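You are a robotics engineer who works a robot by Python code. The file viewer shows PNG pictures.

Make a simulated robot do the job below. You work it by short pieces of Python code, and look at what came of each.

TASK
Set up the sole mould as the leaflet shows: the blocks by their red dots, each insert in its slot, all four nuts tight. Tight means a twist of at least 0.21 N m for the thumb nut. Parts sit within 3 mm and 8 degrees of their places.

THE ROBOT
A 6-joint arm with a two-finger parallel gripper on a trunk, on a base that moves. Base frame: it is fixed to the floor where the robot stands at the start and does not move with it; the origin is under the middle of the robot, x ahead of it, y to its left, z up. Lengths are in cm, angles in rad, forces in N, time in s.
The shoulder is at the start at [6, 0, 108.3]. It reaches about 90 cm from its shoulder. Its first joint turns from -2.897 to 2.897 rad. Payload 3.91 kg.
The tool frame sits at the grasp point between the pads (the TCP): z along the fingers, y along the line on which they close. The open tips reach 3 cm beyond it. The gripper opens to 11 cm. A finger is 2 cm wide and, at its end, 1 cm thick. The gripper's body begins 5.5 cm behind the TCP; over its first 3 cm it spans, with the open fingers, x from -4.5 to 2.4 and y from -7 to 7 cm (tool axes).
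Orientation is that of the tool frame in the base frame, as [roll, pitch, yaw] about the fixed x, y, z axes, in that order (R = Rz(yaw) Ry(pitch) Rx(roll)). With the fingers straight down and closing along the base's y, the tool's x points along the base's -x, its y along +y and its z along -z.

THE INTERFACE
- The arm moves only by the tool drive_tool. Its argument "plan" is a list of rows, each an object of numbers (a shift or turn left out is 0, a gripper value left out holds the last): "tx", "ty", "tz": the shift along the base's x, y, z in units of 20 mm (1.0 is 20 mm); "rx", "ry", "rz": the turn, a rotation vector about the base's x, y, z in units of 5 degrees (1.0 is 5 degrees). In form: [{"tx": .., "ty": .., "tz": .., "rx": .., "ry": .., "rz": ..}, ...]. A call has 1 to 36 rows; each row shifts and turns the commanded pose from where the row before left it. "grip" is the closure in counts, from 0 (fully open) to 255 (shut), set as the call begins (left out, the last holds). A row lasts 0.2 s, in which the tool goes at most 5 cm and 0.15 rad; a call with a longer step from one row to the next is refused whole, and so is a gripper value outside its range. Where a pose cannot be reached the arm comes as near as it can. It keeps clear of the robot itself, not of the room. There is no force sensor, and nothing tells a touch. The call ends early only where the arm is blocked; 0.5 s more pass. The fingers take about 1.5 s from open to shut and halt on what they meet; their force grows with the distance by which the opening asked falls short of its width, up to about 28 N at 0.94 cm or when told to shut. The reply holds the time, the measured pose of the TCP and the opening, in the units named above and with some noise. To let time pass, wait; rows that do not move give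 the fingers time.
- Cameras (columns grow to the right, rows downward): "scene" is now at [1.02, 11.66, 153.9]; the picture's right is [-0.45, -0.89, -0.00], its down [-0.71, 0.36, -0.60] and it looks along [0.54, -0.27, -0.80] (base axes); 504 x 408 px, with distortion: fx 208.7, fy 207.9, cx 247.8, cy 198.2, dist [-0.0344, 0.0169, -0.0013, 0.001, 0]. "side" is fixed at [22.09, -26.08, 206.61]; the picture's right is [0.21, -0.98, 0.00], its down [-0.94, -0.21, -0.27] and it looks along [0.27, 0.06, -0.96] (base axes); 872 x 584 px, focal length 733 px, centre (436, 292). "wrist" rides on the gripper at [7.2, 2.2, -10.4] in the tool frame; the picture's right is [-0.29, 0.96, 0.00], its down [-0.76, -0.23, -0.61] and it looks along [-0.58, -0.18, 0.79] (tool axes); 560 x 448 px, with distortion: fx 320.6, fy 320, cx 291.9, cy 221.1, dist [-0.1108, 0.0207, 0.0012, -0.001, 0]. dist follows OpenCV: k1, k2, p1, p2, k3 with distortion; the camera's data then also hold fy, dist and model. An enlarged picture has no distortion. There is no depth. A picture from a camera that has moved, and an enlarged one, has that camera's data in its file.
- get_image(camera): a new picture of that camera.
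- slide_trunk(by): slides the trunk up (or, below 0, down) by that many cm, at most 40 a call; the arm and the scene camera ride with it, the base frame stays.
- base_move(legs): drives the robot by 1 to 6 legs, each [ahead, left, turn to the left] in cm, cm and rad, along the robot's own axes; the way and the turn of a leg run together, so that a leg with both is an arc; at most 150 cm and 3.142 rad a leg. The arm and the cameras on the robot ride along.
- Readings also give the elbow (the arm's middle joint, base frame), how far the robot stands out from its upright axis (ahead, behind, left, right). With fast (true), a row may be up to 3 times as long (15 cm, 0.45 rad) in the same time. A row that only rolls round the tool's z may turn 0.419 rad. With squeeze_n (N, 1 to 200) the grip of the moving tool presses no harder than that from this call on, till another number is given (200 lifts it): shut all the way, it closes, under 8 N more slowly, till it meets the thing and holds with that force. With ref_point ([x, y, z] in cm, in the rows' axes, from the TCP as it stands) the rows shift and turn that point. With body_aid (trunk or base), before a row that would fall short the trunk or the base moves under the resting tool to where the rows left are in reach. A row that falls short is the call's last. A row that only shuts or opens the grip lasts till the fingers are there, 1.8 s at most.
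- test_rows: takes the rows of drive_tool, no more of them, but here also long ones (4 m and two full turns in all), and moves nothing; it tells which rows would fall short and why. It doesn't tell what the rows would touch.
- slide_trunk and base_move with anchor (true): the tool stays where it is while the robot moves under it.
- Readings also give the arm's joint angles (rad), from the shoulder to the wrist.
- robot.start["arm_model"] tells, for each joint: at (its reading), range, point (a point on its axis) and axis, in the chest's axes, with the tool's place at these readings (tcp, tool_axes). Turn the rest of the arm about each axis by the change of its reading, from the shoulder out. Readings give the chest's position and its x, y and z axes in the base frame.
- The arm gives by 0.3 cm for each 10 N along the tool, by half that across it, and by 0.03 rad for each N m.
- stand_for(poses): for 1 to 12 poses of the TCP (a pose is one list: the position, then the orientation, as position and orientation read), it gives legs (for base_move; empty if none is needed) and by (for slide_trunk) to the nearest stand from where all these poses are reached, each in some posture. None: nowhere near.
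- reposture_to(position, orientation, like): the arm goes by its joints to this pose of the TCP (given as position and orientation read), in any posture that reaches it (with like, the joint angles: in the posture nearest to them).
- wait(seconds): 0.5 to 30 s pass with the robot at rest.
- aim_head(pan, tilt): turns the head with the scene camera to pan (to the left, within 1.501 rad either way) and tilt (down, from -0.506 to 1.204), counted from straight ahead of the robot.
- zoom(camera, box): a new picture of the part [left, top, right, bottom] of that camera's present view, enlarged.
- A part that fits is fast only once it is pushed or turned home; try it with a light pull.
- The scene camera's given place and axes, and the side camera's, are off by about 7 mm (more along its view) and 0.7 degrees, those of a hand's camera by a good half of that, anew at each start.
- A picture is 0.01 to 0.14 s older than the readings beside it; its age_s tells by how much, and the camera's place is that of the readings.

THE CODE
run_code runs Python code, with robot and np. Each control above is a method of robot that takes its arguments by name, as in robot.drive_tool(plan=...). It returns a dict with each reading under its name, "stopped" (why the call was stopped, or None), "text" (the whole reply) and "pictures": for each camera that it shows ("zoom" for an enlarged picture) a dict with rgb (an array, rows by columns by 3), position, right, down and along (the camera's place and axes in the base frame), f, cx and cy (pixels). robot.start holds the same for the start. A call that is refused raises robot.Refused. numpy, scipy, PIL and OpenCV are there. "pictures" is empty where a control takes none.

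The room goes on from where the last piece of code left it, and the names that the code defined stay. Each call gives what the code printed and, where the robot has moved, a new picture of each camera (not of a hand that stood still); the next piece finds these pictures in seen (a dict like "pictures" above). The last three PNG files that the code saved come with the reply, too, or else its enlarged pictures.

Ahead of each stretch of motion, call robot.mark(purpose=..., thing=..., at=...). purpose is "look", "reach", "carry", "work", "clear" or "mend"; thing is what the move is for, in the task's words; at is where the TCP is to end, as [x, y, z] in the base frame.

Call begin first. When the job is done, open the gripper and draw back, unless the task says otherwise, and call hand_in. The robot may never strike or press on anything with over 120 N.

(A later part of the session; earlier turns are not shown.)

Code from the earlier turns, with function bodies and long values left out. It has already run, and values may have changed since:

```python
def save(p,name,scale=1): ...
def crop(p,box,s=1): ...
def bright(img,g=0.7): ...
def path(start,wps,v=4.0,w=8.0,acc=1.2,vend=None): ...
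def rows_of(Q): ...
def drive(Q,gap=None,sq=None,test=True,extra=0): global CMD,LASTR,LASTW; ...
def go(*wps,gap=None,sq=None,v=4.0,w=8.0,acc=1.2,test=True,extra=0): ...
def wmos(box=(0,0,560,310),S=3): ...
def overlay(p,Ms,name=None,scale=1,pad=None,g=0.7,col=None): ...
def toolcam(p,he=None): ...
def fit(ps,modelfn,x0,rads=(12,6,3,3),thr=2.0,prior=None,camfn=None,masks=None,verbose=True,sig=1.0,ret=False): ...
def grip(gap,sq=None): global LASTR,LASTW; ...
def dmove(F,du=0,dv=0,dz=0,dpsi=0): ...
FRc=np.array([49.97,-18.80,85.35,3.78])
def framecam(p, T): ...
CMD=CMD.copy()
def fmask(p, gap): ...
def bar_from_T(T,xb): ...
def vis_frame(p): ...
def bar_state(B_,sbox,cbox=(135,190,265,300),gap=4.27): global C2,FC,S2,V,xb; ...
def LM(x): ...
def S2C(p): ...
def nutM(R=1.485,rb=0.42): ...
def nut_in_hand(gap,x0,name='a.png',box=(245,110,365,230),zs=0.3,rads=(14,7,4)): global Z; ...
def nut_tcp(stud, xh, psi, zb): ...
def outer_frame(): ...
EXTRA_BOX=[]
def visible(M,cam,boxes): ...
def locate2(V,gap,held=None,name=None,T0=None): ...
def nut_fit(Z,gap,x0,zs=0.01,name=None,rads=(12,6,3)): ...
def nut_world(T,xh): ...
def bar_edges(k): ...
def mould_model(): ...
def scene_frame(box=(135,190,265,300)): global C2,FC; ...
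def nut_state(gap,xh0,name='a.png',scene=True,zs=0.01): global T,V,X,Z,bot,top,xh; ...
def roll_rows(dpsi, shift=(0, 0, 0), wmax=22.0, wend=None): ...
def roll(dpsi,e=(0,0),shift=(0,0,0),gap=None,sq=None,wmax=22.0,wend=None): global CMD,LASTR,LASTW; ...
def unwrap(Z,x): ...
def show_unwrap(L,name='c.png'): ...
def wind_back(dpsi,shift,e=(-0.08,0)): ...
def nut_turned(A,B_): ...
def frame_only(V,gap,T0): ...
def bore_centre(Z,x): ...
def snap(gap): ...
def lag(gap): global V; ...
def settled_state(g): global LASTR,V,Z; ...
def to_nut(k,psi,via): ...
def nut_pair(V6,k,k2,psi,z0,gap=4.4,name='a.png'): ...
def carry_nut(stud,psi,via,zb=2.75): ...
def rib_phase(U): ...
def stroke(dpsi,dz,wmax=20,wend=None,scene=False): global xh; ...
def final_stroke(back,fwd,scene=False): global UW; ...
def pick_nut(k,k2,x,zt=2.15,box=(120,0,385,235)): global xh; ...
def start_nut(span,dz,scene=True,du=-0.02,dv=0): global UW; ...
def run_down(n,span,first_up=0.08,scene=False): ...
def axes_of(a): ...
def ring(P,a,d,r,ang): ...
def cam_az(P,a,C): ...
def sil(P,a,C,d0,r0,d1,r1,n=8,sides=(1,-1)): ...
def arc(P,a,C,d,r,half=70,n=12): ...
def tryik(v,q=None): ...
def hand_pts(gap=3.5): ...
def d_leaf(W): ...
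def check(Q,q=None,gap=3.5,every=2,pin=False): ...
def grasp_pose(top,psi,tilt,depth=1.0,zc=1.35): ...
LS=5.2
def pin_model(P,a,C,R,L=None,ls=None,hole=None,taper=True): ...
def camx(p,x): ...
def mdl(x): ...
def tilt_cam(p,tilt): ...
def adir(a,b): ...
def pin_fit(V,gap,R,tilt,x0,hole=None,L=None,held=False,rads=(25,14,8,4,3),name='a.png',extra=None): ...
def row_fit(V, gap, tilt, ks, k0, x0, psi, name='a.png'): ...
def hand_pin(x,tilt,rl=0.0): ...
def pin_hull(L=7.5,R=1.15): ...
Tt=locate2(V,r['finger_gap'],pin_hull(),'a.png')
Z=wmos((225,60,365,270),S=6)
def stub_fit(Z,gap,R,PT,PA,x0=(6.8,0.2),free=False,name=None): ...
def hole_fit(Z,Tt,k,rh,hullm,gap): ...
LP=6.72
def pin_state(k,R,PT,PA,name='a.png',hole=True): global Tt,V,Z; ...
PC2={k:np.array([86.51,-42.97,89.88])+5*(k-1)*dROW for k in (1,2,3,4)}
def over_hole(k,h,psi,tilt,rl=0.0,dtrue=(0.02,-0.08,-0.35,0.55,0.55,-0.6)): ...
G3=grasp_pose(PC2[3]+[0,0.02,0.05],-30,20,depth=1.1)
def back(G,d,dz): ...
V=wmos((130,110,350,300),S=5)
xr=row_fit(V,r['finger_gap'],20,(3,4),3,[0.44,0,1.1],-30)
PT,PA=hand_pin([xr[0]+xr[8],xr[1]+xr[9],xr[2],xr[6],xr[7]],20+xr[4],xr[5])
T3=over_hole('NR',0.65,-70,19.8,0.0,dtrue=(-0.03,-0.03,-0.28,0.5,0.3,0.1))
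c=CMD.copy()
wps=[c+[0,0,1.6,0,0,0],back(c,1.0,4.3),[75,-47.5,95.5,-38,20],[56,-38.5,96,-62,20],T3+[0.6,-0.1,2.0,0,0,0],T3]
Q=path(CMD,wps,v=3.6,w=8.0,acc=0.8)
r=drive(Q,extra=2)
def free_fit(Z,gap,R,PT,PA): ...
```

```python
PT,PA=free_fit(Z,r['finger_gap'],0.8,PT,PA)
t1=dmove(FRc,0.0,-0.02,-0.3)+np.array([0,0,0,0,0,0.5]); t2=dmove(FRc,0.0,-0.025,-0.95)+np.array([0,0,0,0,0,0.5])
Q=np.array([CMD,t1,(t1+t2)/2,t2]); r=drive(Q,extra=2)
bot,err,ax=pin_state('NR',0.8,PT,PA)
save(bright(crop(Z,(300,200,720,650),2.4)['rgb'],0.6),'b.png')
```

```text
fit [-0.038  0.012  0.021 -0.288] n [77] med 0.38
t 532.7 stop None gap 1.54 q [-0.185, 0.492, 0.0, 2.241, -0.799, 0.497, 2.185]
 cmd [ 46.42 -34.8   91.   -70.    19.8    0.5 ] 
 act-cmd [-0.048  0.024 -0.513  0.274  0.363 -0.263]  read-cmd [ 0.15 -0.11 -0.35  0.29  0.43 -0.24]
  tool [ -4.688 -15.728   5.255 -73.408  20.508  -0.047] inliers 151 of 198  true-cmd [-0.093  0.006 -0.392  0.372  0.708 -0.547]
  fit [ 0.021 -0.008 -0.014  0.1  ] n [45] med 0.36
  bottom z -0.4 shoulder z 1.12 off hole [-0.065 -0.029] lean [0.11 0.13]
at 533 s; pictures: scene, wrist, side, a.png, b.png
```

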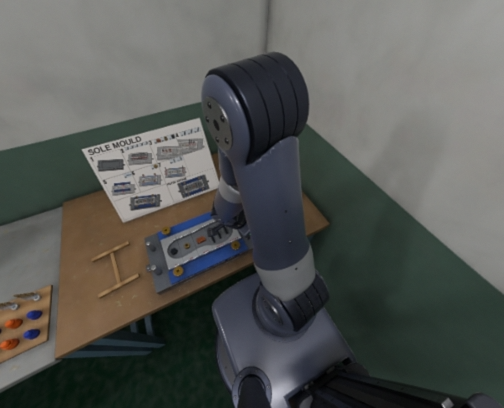

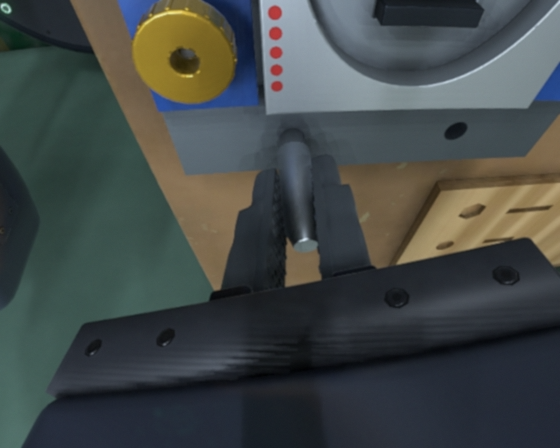

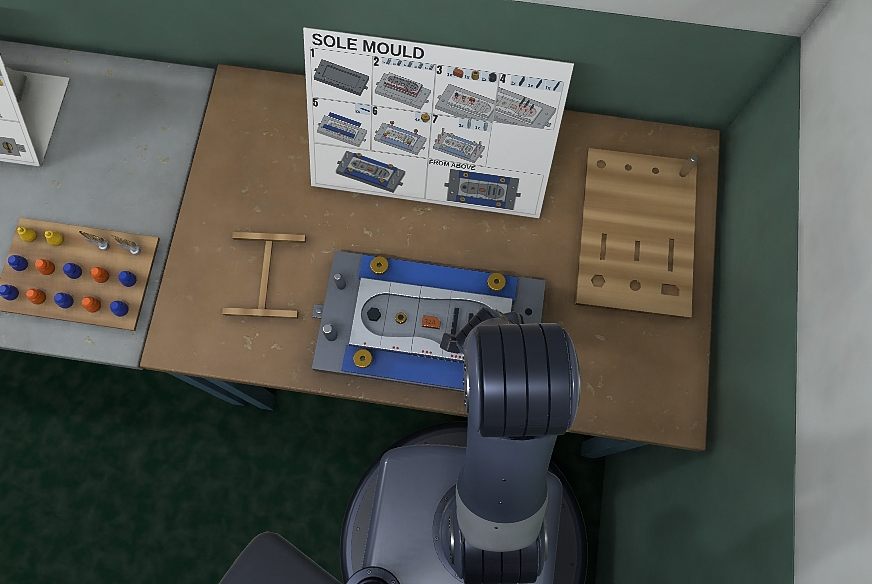

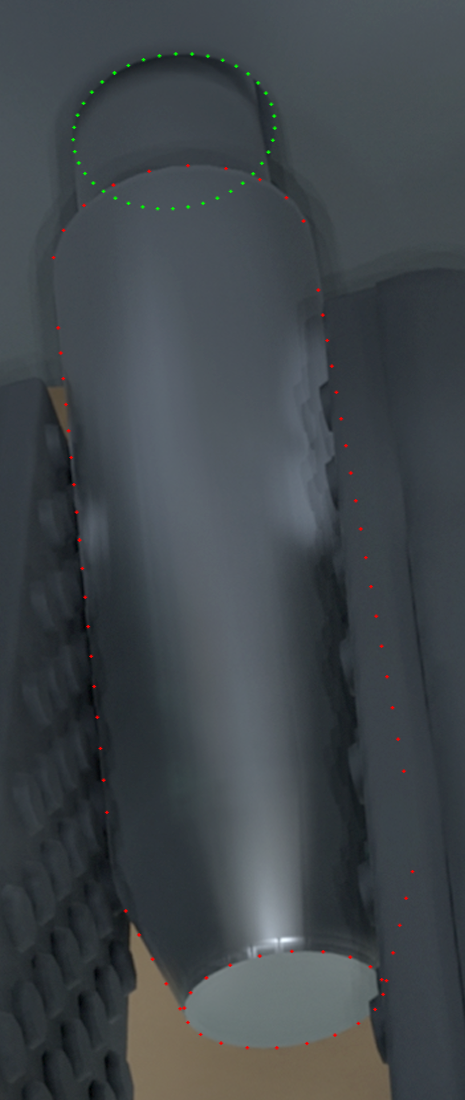

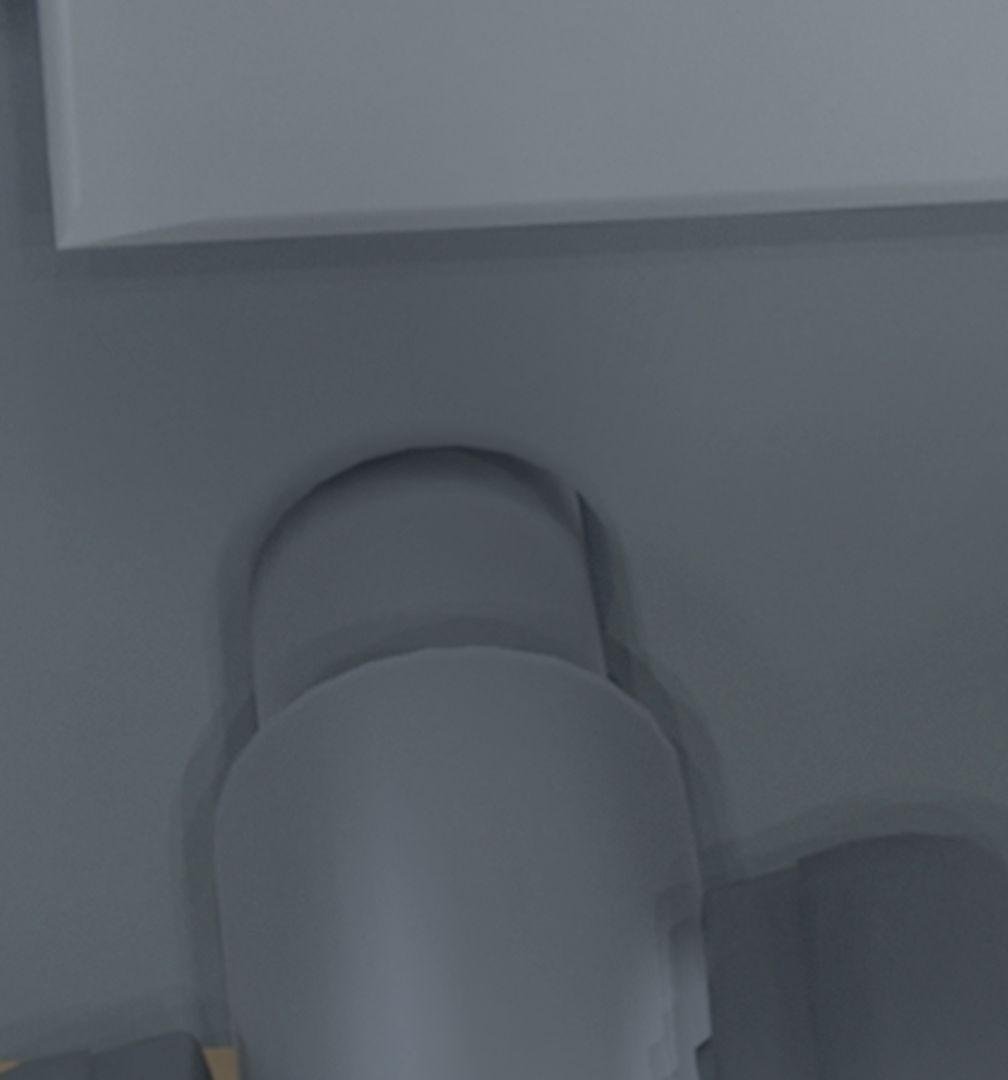

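```python
r=go(dmove(FRc,0.08,0.02,-1.35),v=0.6,acc=0.3,extra=2)
bot,err,ax=pin_state('NR',0.8,PT,PA)
for psi,t in((-45,24),(-55,25),(-60,26),(-65,28)):
    G4=grasp_pose(PC2[4]+[0,0.02,0.03],psi,t,depth=1.1); check([G4],q=np.array([0.3,1.3,0,0.6,-0.2,0.9,0.7]),gap=3)
G4=grasp_pose(PC2[4]+[0,0.02,0.03],-55,25,depth=1.1); c=CMD.copy()
wps=[c+[0,0.1,2.5,0,0,0],c+[0.1,0.1,6.0,0,0,-0.2],[56,-39,96.8,-66,21.5,0],[76,-49.5,96,-57,24.5],back(G4,2.6,4.8),back(G4,0.6,1.3),G4]
Q=path(CMD,wps,v=3.8,w=8.0,acc=0.8); print(len(Q)); q=check(Q,gap=3,every=2); print(Q[:7,:3].round(2),Q[-7:,:4].round(2)); print(robot.test_rows(plan=rows_of(Q))['text'])
```

```text
t 534.2 stop None gap 1.54 q [-0.183, 0.539, 0.0, 2.236, -0.855, 0.471, 2.244]
 cmd [ 46.5  -34.78  89.65 -70.    19.8    0.5 ] 
 act-cmd [ 0.053  0.053 -0.252  0.301  0.456 -0.375]  read-cmd [ 0.16 -0.11 -0.42  0.35  0.37 -0.35]
  tool [ -4.609 -15.766   4.147 -73.383  20.488  -0.235] inliers 136 of 185  true-cmd [-0.093 -0.052 -0.15   0.397  0.688 -0.735]
  fit [-0.018 -0.001  0.003  0.302] n [45] med 0.35
  bottom z -1.491 shoulder z 0.029 off hole [-0.012 -0.016] lean [ 0.34 -0.04]
0 [ 87.4 -57.5  88.8 -45.   24.    0. ] [ 0.33  1.27  0.    0.66 -0.27  0.86  0.65] dq 0.07 e 0.0 leaf 10.0 wall 3.0
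0 [ 87.4 -57.4  88.8 -55.   25.    0. ] [ 0.31  1.29  0.    0.61 -0.35  0.93  0.88] dq 0.18 e 0.0 leaf 8.6 wall 3.9
0 [ 87.5 -57.4  88.8 -60.   26.    0. ] [ 0.29  1.31  0.    0.59 -0.4   0.96  0.99] dq 0.29 e 0.0 leaf 8.3 wall 4.6
0 [ 87.5 -57.3  88.8 -65.   28.    0. ] [ 0.28  1.32  0.    0.57 -0.46  0.99  1.12] dq 0.42 e 0.0 leaf 8.3 wall 5.3
21
0 [ 46.5 -34.8  89.6 -70.   19.8   0.5] [-0.18  0.53  0.    2.24 -0.84  0.47  2.23] dq 0.02 e 0.0 leaf 24.8 wall 30.0
2 [ 46.5 -34.7  91.2 -70.   19.8   0.5] [-0.19  0.47  0.    2.24 -0.75  0.51  2.14] dq 0.07 e 0.0 leaf 25.5 wall 30.1
4 [ 46.7 -34.7  95.8 -70.   19.8   0.3] [-0.19  0.3   0.    2.21 -0.57  0.67  1.92] dq 0.12 e 0.0 leaf 27.0 wall 30.1
6 [ 53.1 -37.6  96.7 -67.2  21.    0. ] [-0.06  0.39  0.    2.03 -0.57  0.69  1.72] dq 0.09 e 0.0 leaf 22.1 wall 26.6
8 [ 59.8 -40.9  96.8 -64.2  22.2   0. ] [ 0.05  0.51  0.    1.84 -0.56  0.7   1.55] dq 0.1 e 0.0 leaf 17.3 wall 22.8
10 [ 66.4 -44.3  96.6 -60.9  23.3   0. ] [ 0.12  0.64  0.    1.63 -0.53  0.71  1.37] dq 0.11 e 0.0 leaf 12.9 wall 18.7
12 [ 73.  -47.8  96.2 -58.   24.2   0. ] [ 0.19  0.78  0.    1.39 -0.48  0.75  1.2 ] dq 0.12 e 0.0 leaf 9.8 wall 14.6
14 [ 79.5 -51.4  95.6 -56.1  24.7   0. ] [ 0.23  0.94  0.    1.11 -0.42  0.83  1.04] dq 0.15 e 0.0 leaf 7.5 wall 10.6
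16 [ 85.5 -54.9  93.9 -55.   25.    0. ] [ 0.27  1.14  0.    0.77 -0.36  0.94  0.91] dq 0.17 e 0.0 leaf 7.2 wall 6.6
18 [ 87.1 -56.9  90.2 -55.   25.    0. ] [ 0.3   1.25  0.    0.65 -0.35  0.93  0.88] dq 0.05 e 0.0 leaf 8.2 wall 4.5
20 [ 87.4 -57.4  88.8 -55.   25.    0. ] [ 0.31  1.29  0.    0.61 -0.35  0.93  0.88] dq 0.01 e 0.0 leaf 8.6 wall 3.9
[[ 46.5  -34.78  89.65]
 [ 46.5  -34.75  90.03]
 [ 46.5  -34.7   91.18]
 [ 46.51 -34.68  93.11]
 [ 46.68 -34.7   95.77]
 [ 49.75 -36.07  96.47]
 [ 53.12 -37.63  96.72]] [[ 79.53 -51.39  95.6  -56.15]
 [ 82.77 -53.12  94.98 -55.46]
 [ 85.53 -54.91  93.94 -55.02]
 [ 86.63 -56.23  91.96 -55.  ]
 [ 87.05 -56.9   90.21 -55.  ]
 [ 87.34 -57.31  89.16 -55.  ]
 [ 87.42 -57.43  88.81 -55.  ]]
every row is in reach
at 534 s; pictures: scene, wrist, side, a.png
```

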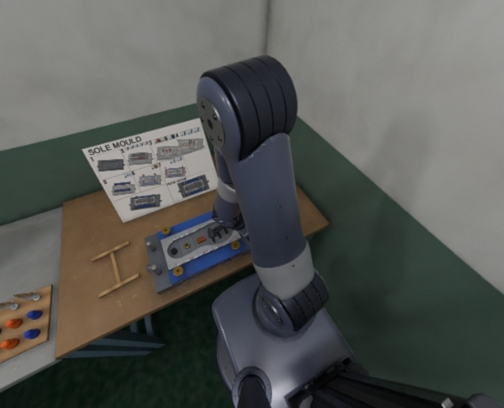

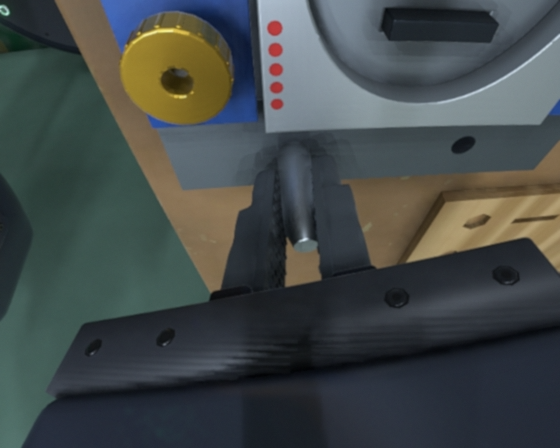

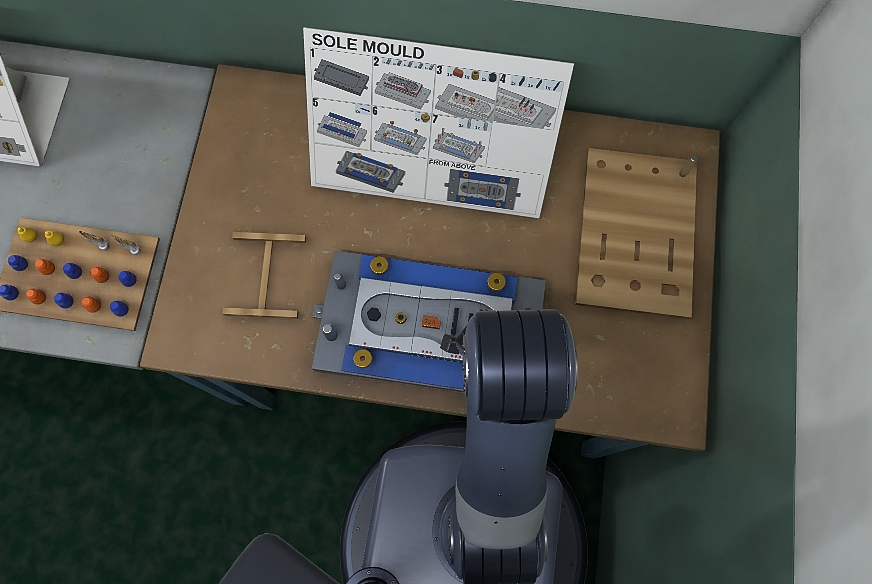

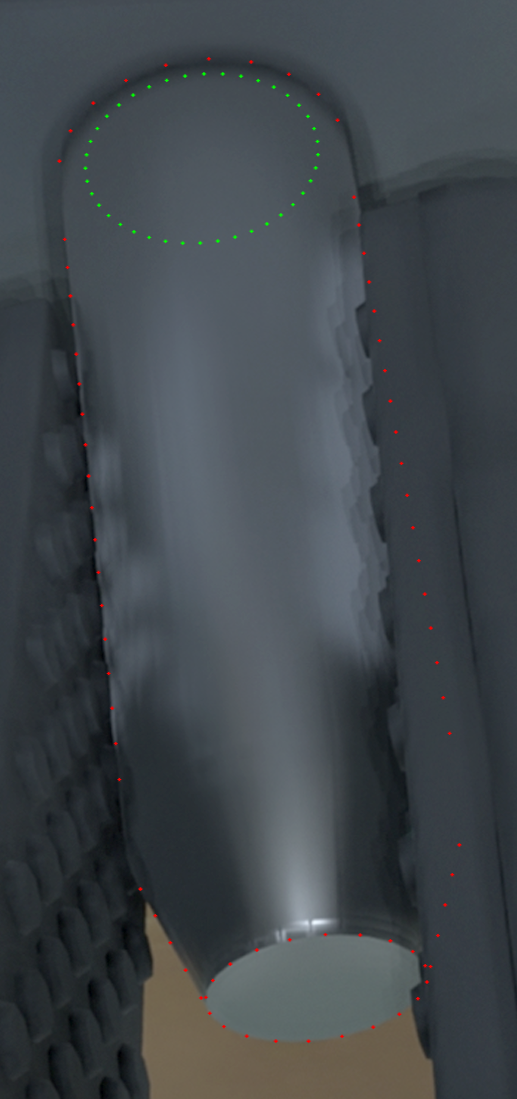

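```python
robot.mark(purpose='clear',thing='thin pin in the near-right hole',at=[46.6,-34.7,95.6])
grip(3.0)
EXTRA_BOX.append(((-5.3,-17.02,0),(-3.7,-15.42,5.2)))
robot.mark(purpose='reach',thing='thin pin for the far-right hole',at=G4[:3].round(1).tolist())
r=drive(Q,extra=2)
V=wmos((225,90,365,270),S=6)
xp=pin_fit(V,r['finger_gap'],0.8,25.3,np.array([0.57,0,1.1,0,0]),hole=6.3)
```

```text
t 534.8 stop None gap 3.04 q [-0.18, 0.548, 0.0, 2.238, -0.874, 0.463, 2.253]
 cmd [ 46.5  -34.78  89.65 -70.    19.8    0.5 ] 
 act-cmd [ 0.111 -0.179 -0.545  0.714  0.367 -0.453]  read-cmd [ 0.14 -0.23 -0.46  0.87  0.37 -0.53]
t 539.8 stop None gap 3.04 q [0.305, 1.302, 0.0, 0.602, -0.356, 0.925, 0.873]
 cmd [ 87.42 -57.43  88.81 -55.    25.     0.  ] 
 act-cmd [ 0.151  0.049 -0.404  0.639  0.205 -0.243]  read-cmd [ 0.36 -0.19 -0.45  0.54  0.21 -0.32]
  fit [ 0.419  0.037  1.099 -0.307 -0.317] n [90] med 0.78
at 540 s; pictures: scene, wrist, side, a.png
```

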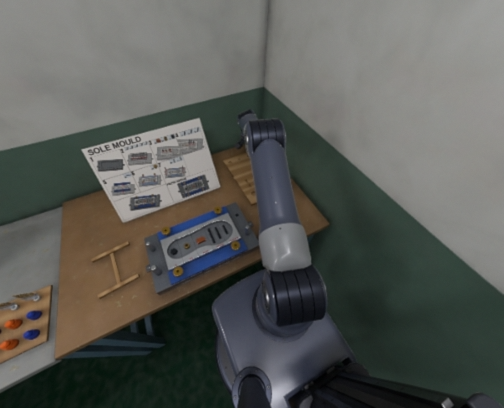

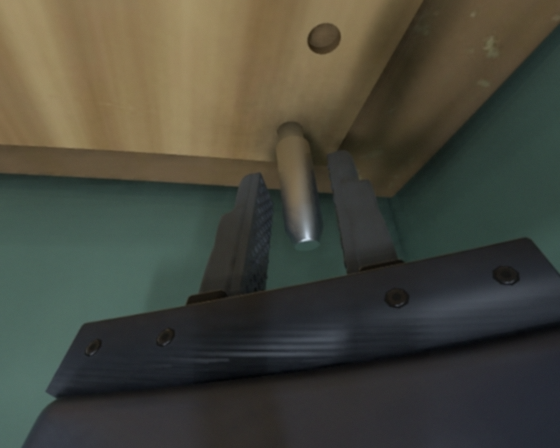

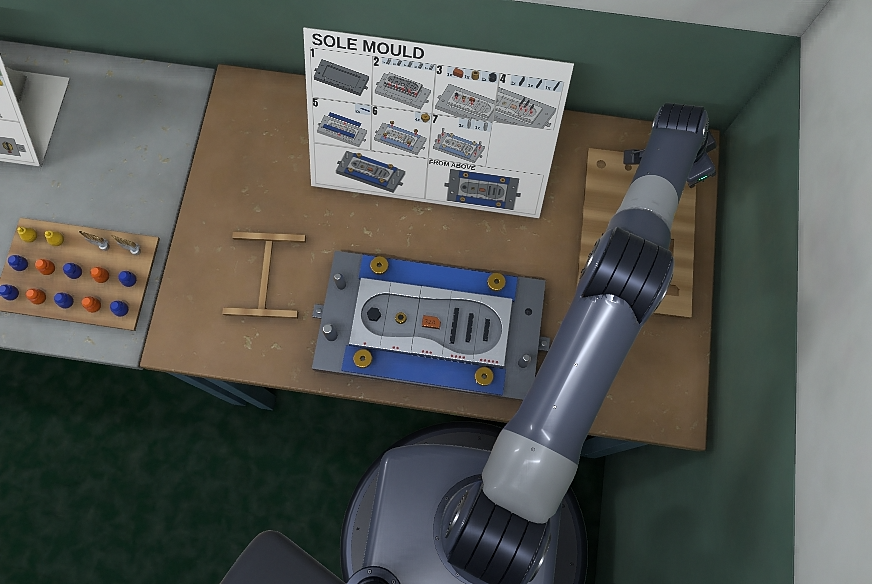

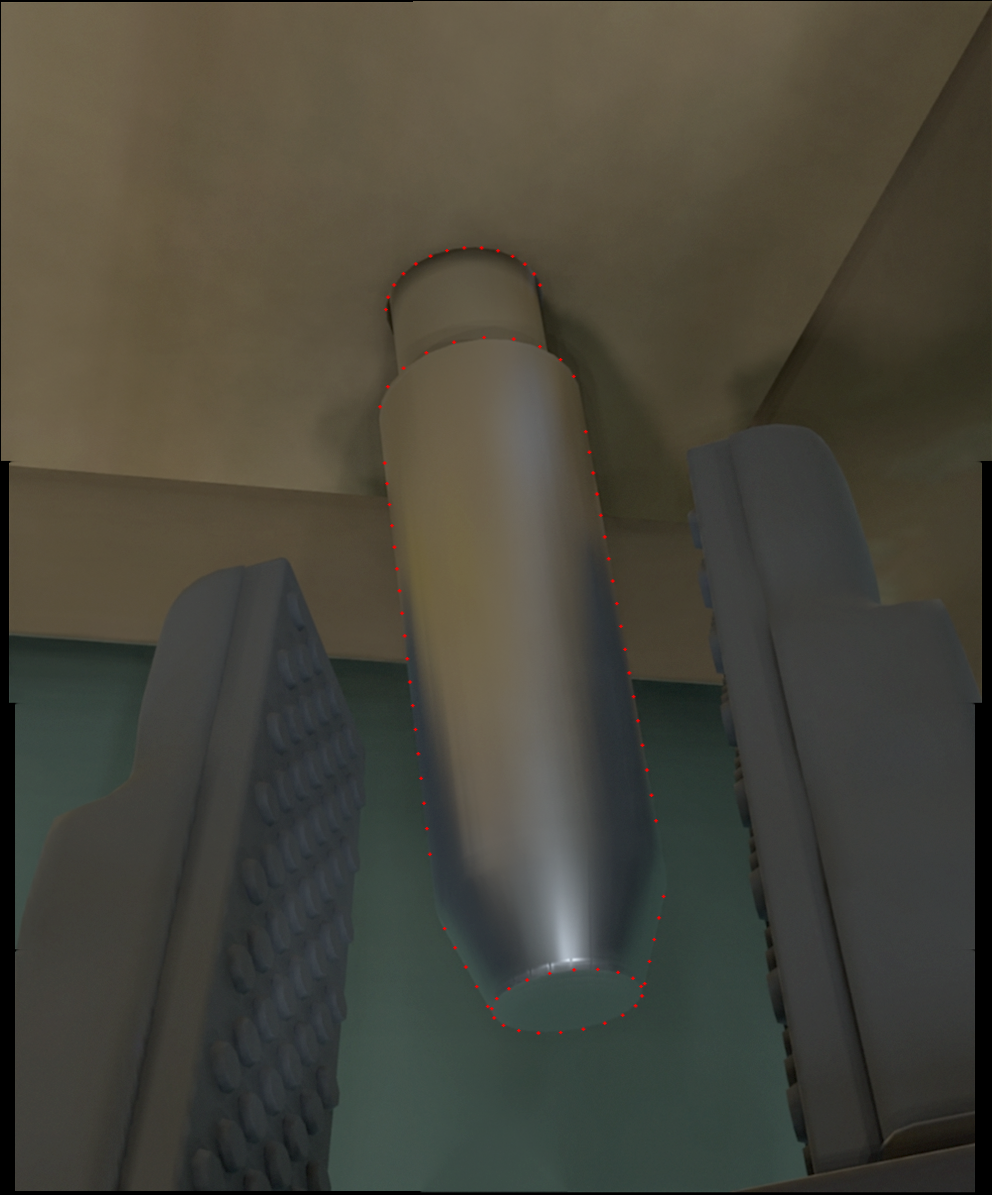

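```python
r=grip(0,sq=200)
V=wmos((225,90,365,270),S=6)
xp=pin_fit(V,r['finger_gap'],0.8,25.3,np.array([0.48,0,1.08,0,0]),held=True)
PT,PA=hand_pin(xp,25.3,0); print(PT,PA,np.degrees(np.arctan2(-PA[0],-PA[2])))
T4=over_hole('FR',0.65,-66,24.8,0.45,dtrue=(-0.02,-0.02,-0.3,0.5,0.45,-0.5)); print(T4)
c=CMD.copy()
wps=[c+[0,0,1.6,0,0,0],back(c,1.0,4.2),[76,-49,95.3,-58,25],[62,-38.8,95.3,-64,24.9,0.3],T4+[0.6,-0.3,2.0,0,0,0],T4]
Q=path(CMD,wps,v=3.6,w=8.0,acc=0.8); print(len(Q)); q=check(Q,pin=True,gap=2,every=2); print(Q[-7:,:4].round(2)); print(robot.test_rows(plan=rows_of(Q))['text'])
```

```text
t 540.6 stop None gap 1.55 q [0.305, 1.302, 0.0, 0.602, -0.356, 0.927, 0.873]
 cmd [ 87.42 -57.43  88.81 -55.    25.     0.  ] 
 act-cmd [ 0.149 -0.005 -0.361  0.597  0.116 -0.235]  read-cmd [ 0.29 -0.12 -0.41  0.54  0.21 -0.32]
  fit [ 0.573 -0.025  1.02   0.136 -0.077] n [46] med 0.49
[-0.95414211 -0.02523415 -0.67740365] [-0.42950228 -0.00134427 -0.90306477] 25.436002610824374
[ 55.33819226 -34.15562654  92.00025546 -66.          24.8          0.45      ]
19
0 [ 87.4 -57.4  88.8 -55.   25.    0. ] [ 0.31  1.29  0.    0.61 -0.35  0.93  0.88] dq 0.01 e 0.0 leaf 8.6 wall 3.9
2 [ 87.4 -57.4  90.2 -55.   25.    0. ] [ 0.31  1.27  0.    0.61 -0.35  0.95  0.87] dq 0.02 e 0.0 leaf 8.7 wall 3.9
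4 [ 86.  -55.8  93.6 -55.1  25.    0. ] [ 0.29  1.16  0.    0.73 -0.35  0.95  0.89] dq 0.1 e 0.0 leaf 7.8 wall 5.6
6 [ 80.7 -52.2  94.9 -56.5  25.    0. ] [ 0.24  0.98  0.    1.05 -0.42  0.84  1.04] dq 0.16 e 0.0 leaf 6.9 wall 9.8
8 [ 75.1 -48.3  95.3 -58.3  25.    0. ] [ 0.19  0.84  0.    1.32 -0.49  0.76  1.21] dq 0.13 e 0.0 leaf 8.8 wall 14.1
10 [ 69.6 -44.3  95.3 -60.7  25.    0.1] [ 0.11  0.72  0.    1.54 -0.57  0.72  1.41] dq 0.11 e 0.0 leaf 9.8 wall 18.7
12 [ 64.1 -40.3  95.3 -63.2  24.9   0.2] [ 0.01  0.62  0.    1.73 -0.63  0.7   1.61] dq 0.1 e 0.0 leaf 13.4 wall 23.3
14 [ 58.7 -36.4  95.  -65.2  24.8   0.4] [-0.1   0.54  0.    1.89 -0.68  0.7   1.82] dq 0.1 e 0.0 leaf 16.7 wall 27.7
16 [ 55.6 -34.3  93.4 -66.   24.8   0.4] [-0.18  0.54  0.    1.98 -0.73  0.67  1.98] dq 0.07 e 0.0 leaf 18.3 wall 30.1
18 [ 55.3 -34.2  92.  -66.   24.8   0.4] [-0.19  0.58  0.    1.99 -0.77  0.63  2.04] dq 0.01 e 0.0 leaf 17.9 wall 30.2
[[ 64.07 -40.3   95.3  -63.18]
 [ 61.31 -38.3   95.28 -64.25]
 [ 58.74 -36.41  95.   -65.19]
 [ 56.75 -34.98  94.47 -65.84]
 [ 55.61 -34.28  93.4  -66.  ]
 [ 55.37 -34.16  92.36 -66.  ]
 [ 55.34 -34.16  92.   -66.  ]]
every row is in reach
at 541 s; pictures: scene, wrist, side, a.png
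```

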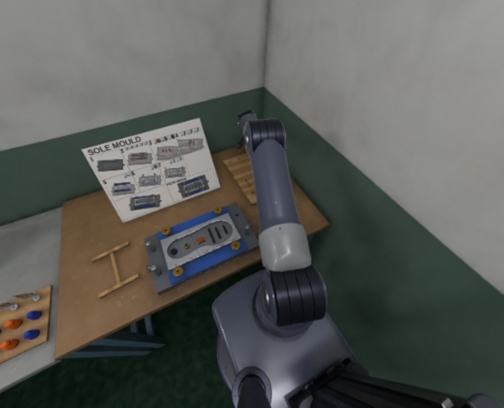

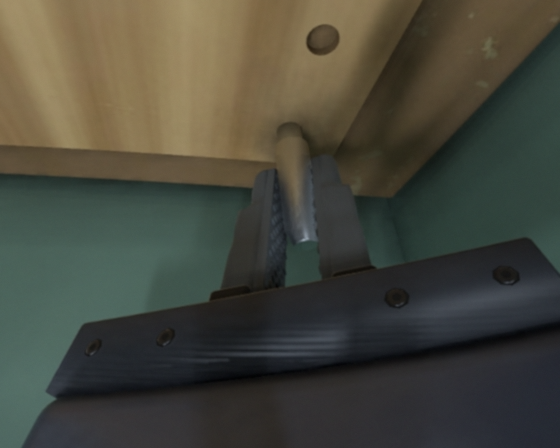

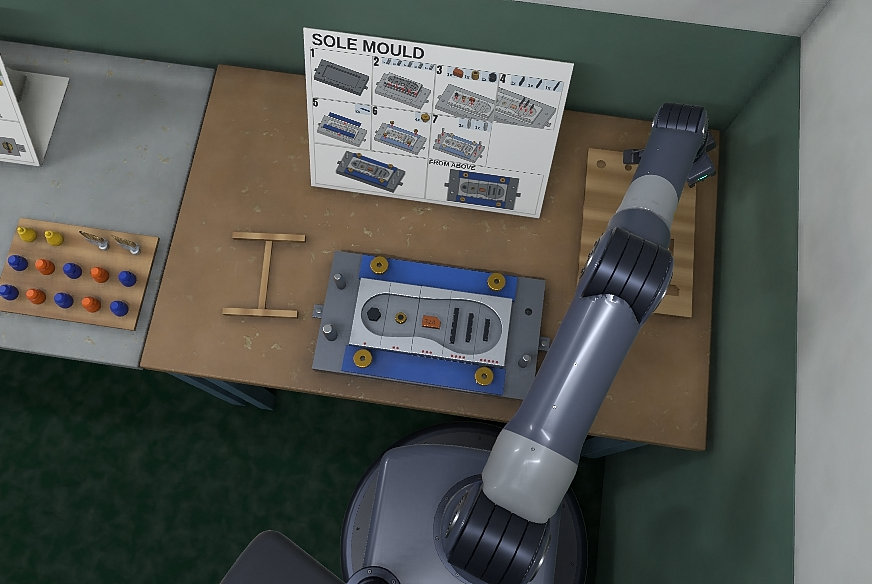

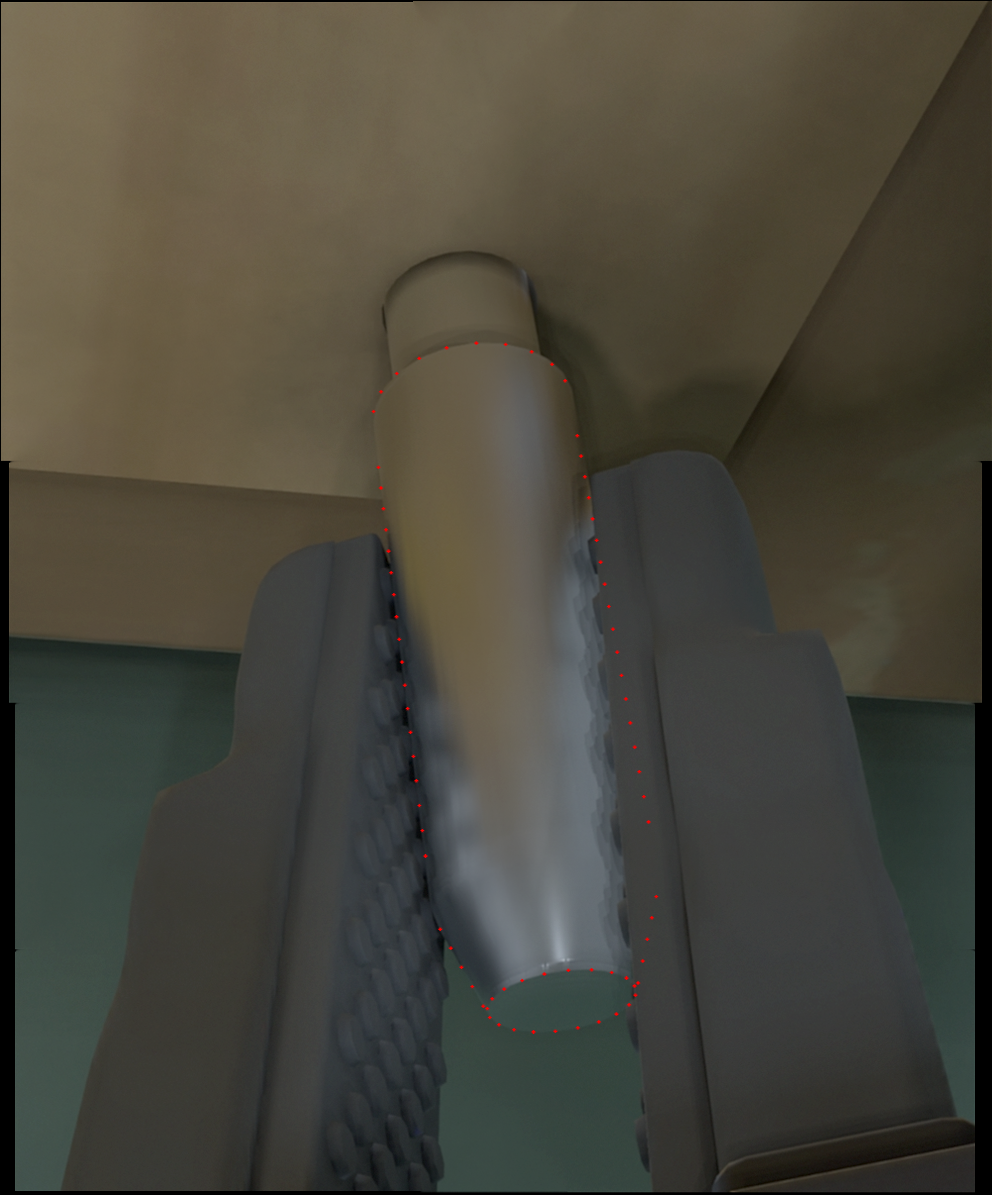

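```python
robot.mark(purpose='carry',thing='thin pin for the far-right hole',at=(T4[:3]-[0,0,2.2]).round(1).tolist())
r=drive(Q,extra=2)
Z=wmos((225,75,365,270),S=6); PT,PA=free_fit(Z,r['finger_gap'],0.8,PT,PA); print(PT,PA)
bot,err,ax=pin_state('FR',0.8,PT,PA)
save(bright(crop(Z,(300,150,720,600),2.4)['rgb'],0.6),'b.png')
overlay(framecam(V,Tt),[mould_model()],'c.png',0.8)
```

```text
t 545.3 stop None gap 1.55 q [-0.183, 0.595, 0.0, 1.988, -0.794, 0.623, 2.051]
 cmd [ 55.34 -34.16  92.   -66.    24.8    0.45] 
 act-cmd [ 0.039  0.064 -0.488  0.59   0.188 -0.312]  read-cmd [ 0.11 -0.22 -0.56  0.65  0.35 -0.3 ]
  fit [-0.027  0.01   0.016 -0.315] n [78] med 0.43
[-0.92422507 -0.01569308 -0.70936572] [-0.42452368 -0.00134425 -0.90541584]
  tool [  4.234 -15.724   6.256 -69.083  25.46   -0.017] inliers 110 of 155  true-cmd [-0.11  -0.048 -0.395  0.697  0.66  -0.467]
  fit [-0.001  0.     0.    -0.004  6.72   0.21 ] n [78] med 0.41
  fit [  4.504 -16.218   0.649] n [38] med 0.16
  bottom z 0.574 shoulder z 2.094 off hole [-0.074 -0.04 ] lean [-0.18  0.3 ]
at 545 s; pictures: scene, wrist, side, a.png, b.png, c.png
```

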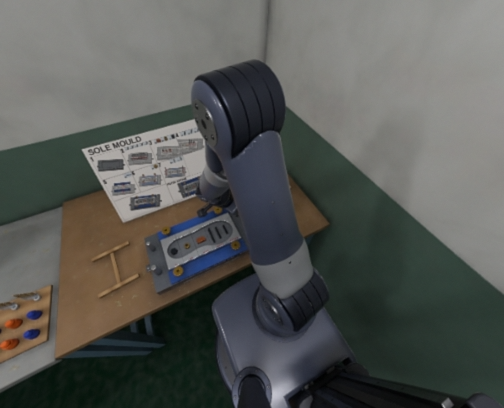

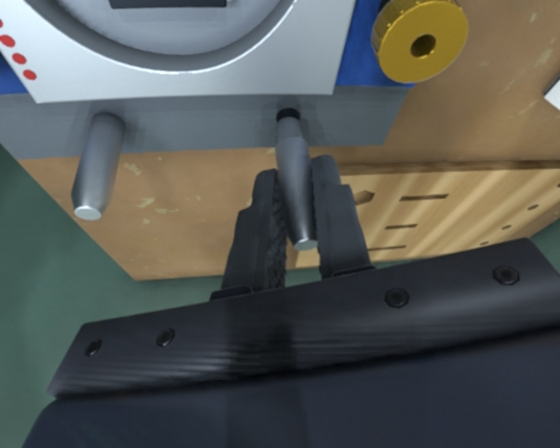

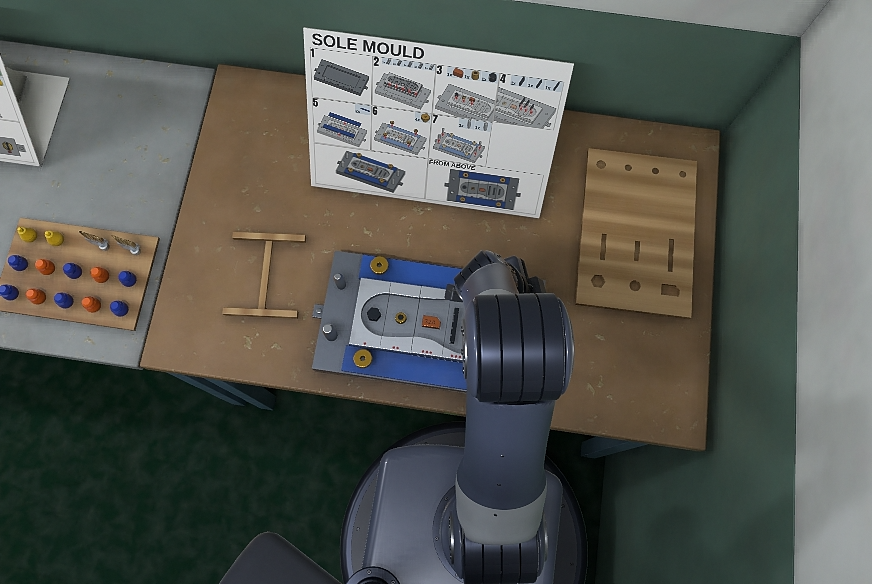

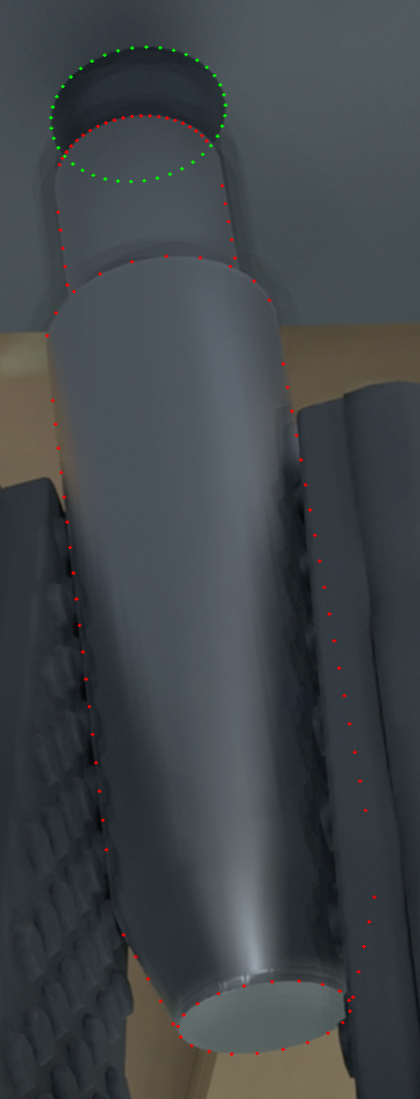

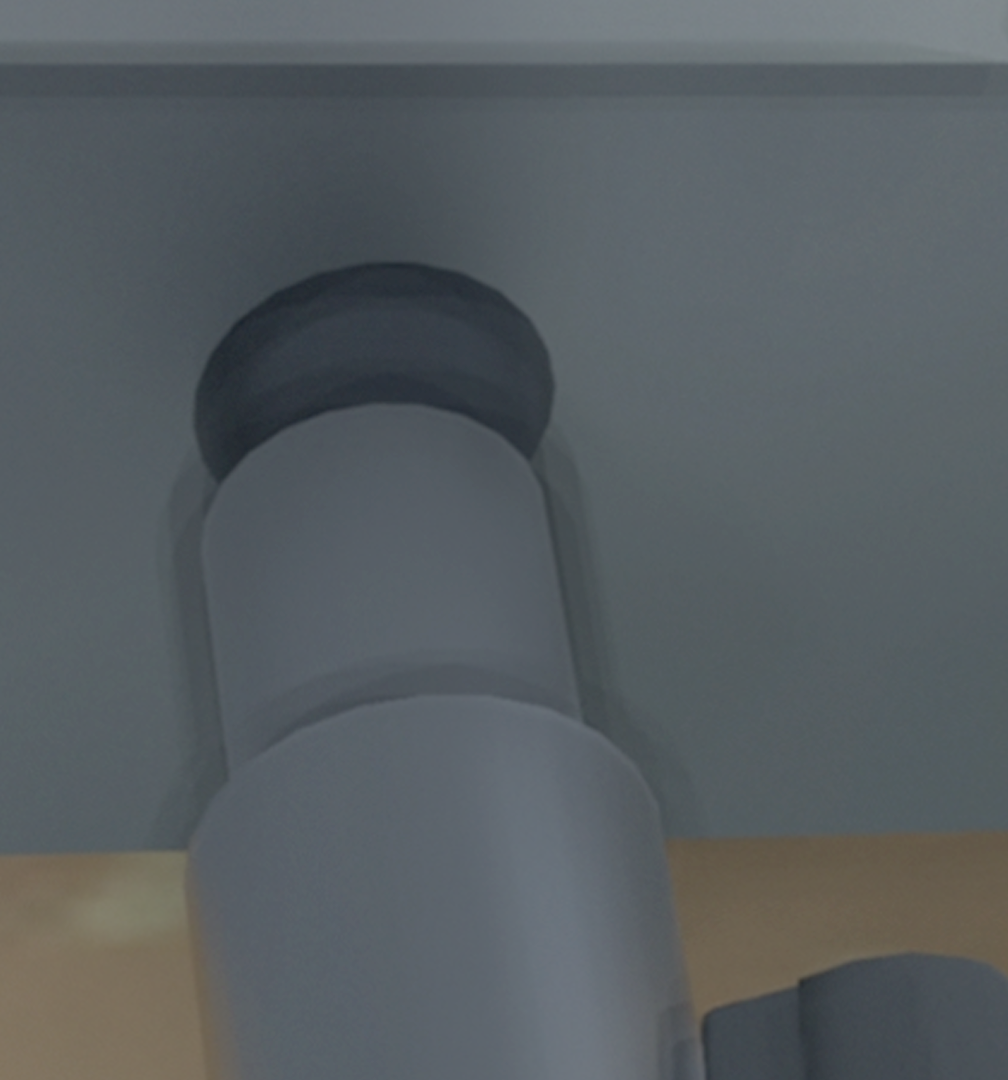

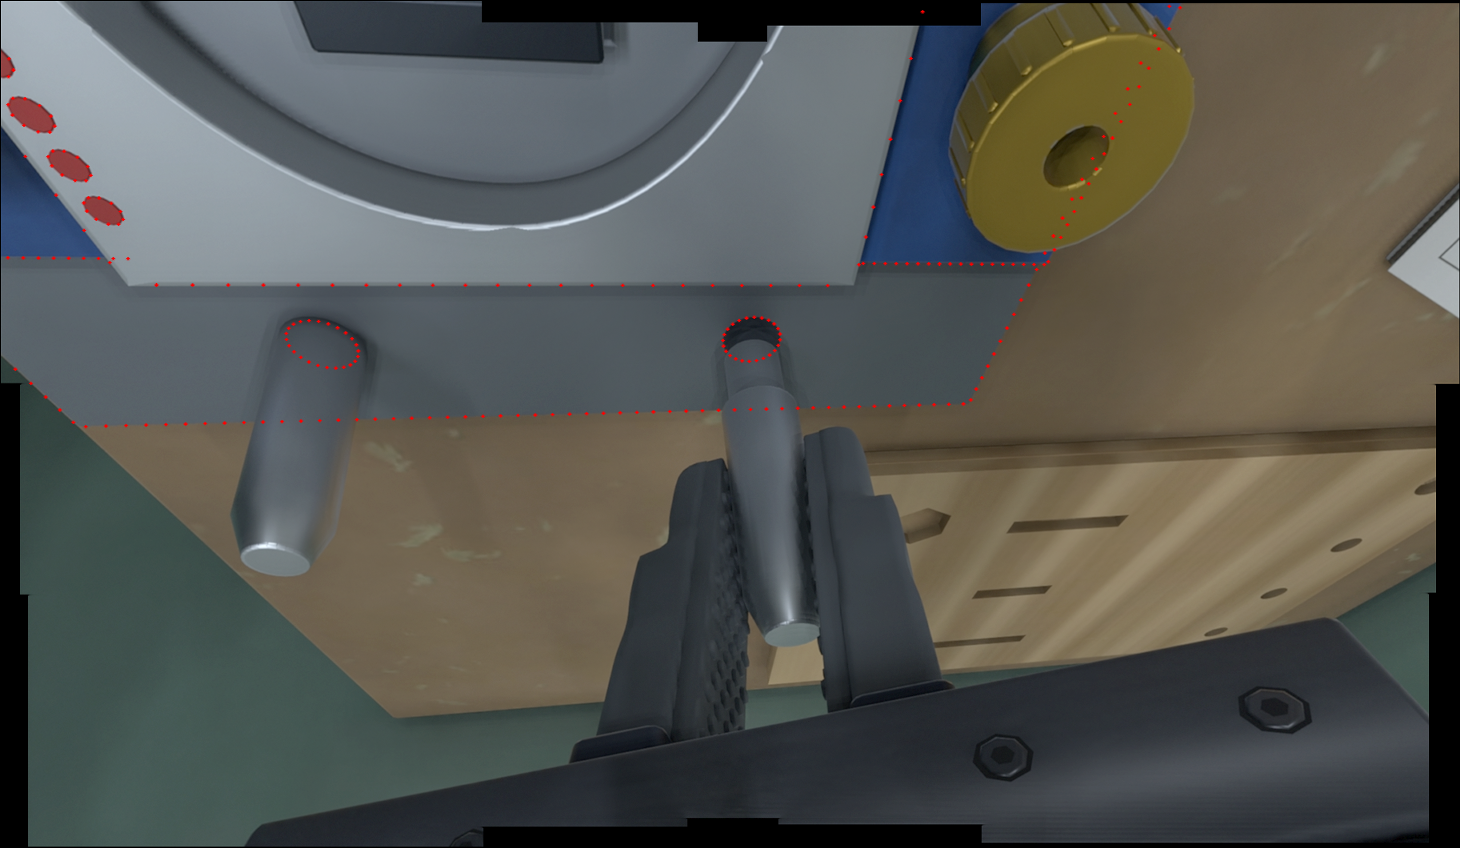

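```python
t1=dmove(FRc,0.075,0.035,-0.25); t2=dmove(FRc,0.08,0.035,-0.9)
Q=np.array([CMD,t1,(t1+t2)/2,t2]); r=drive(Q,extra=2)
bot,err,ax=pin_state('FR',0.8,PT,PA)
save(bright(crop(Z,(300,150,720,600),2.4)['rgb'],0.6),'b.png')
```

```text
t 546.4 stop None gap 1.55 q [-0.182, 0.62, 0.0, 1.986, -0.815, 0.606, 2.075]
 cmd [ 55.42 -34.12  91.1  -66.    24.8    0.45] 
 act-cmd [ 0.045 -0.048 -0.513  0.654  0.175 -0.245]  read-cmd [ 0.14 -0.15 -0.46  0.59  0.24 -0.48]
  tool [  4.326 -15.749   5.401 -69.038  25.414  -0.123] inliers 90 of 125  true-cmd [-0.098 -0.108 -0.349  0.742  0.614 -0.573]
  fit [ 0.016 -0.006 -0.01   0.155] n [47] med 0.34
  bottom z -0.292 shoulder z 1.228 off hole [ 0.003 -0.07 ] lean [-0.02  0.14]
at 546 s; pictures: scene, wrist, side, a.png, b.png
```

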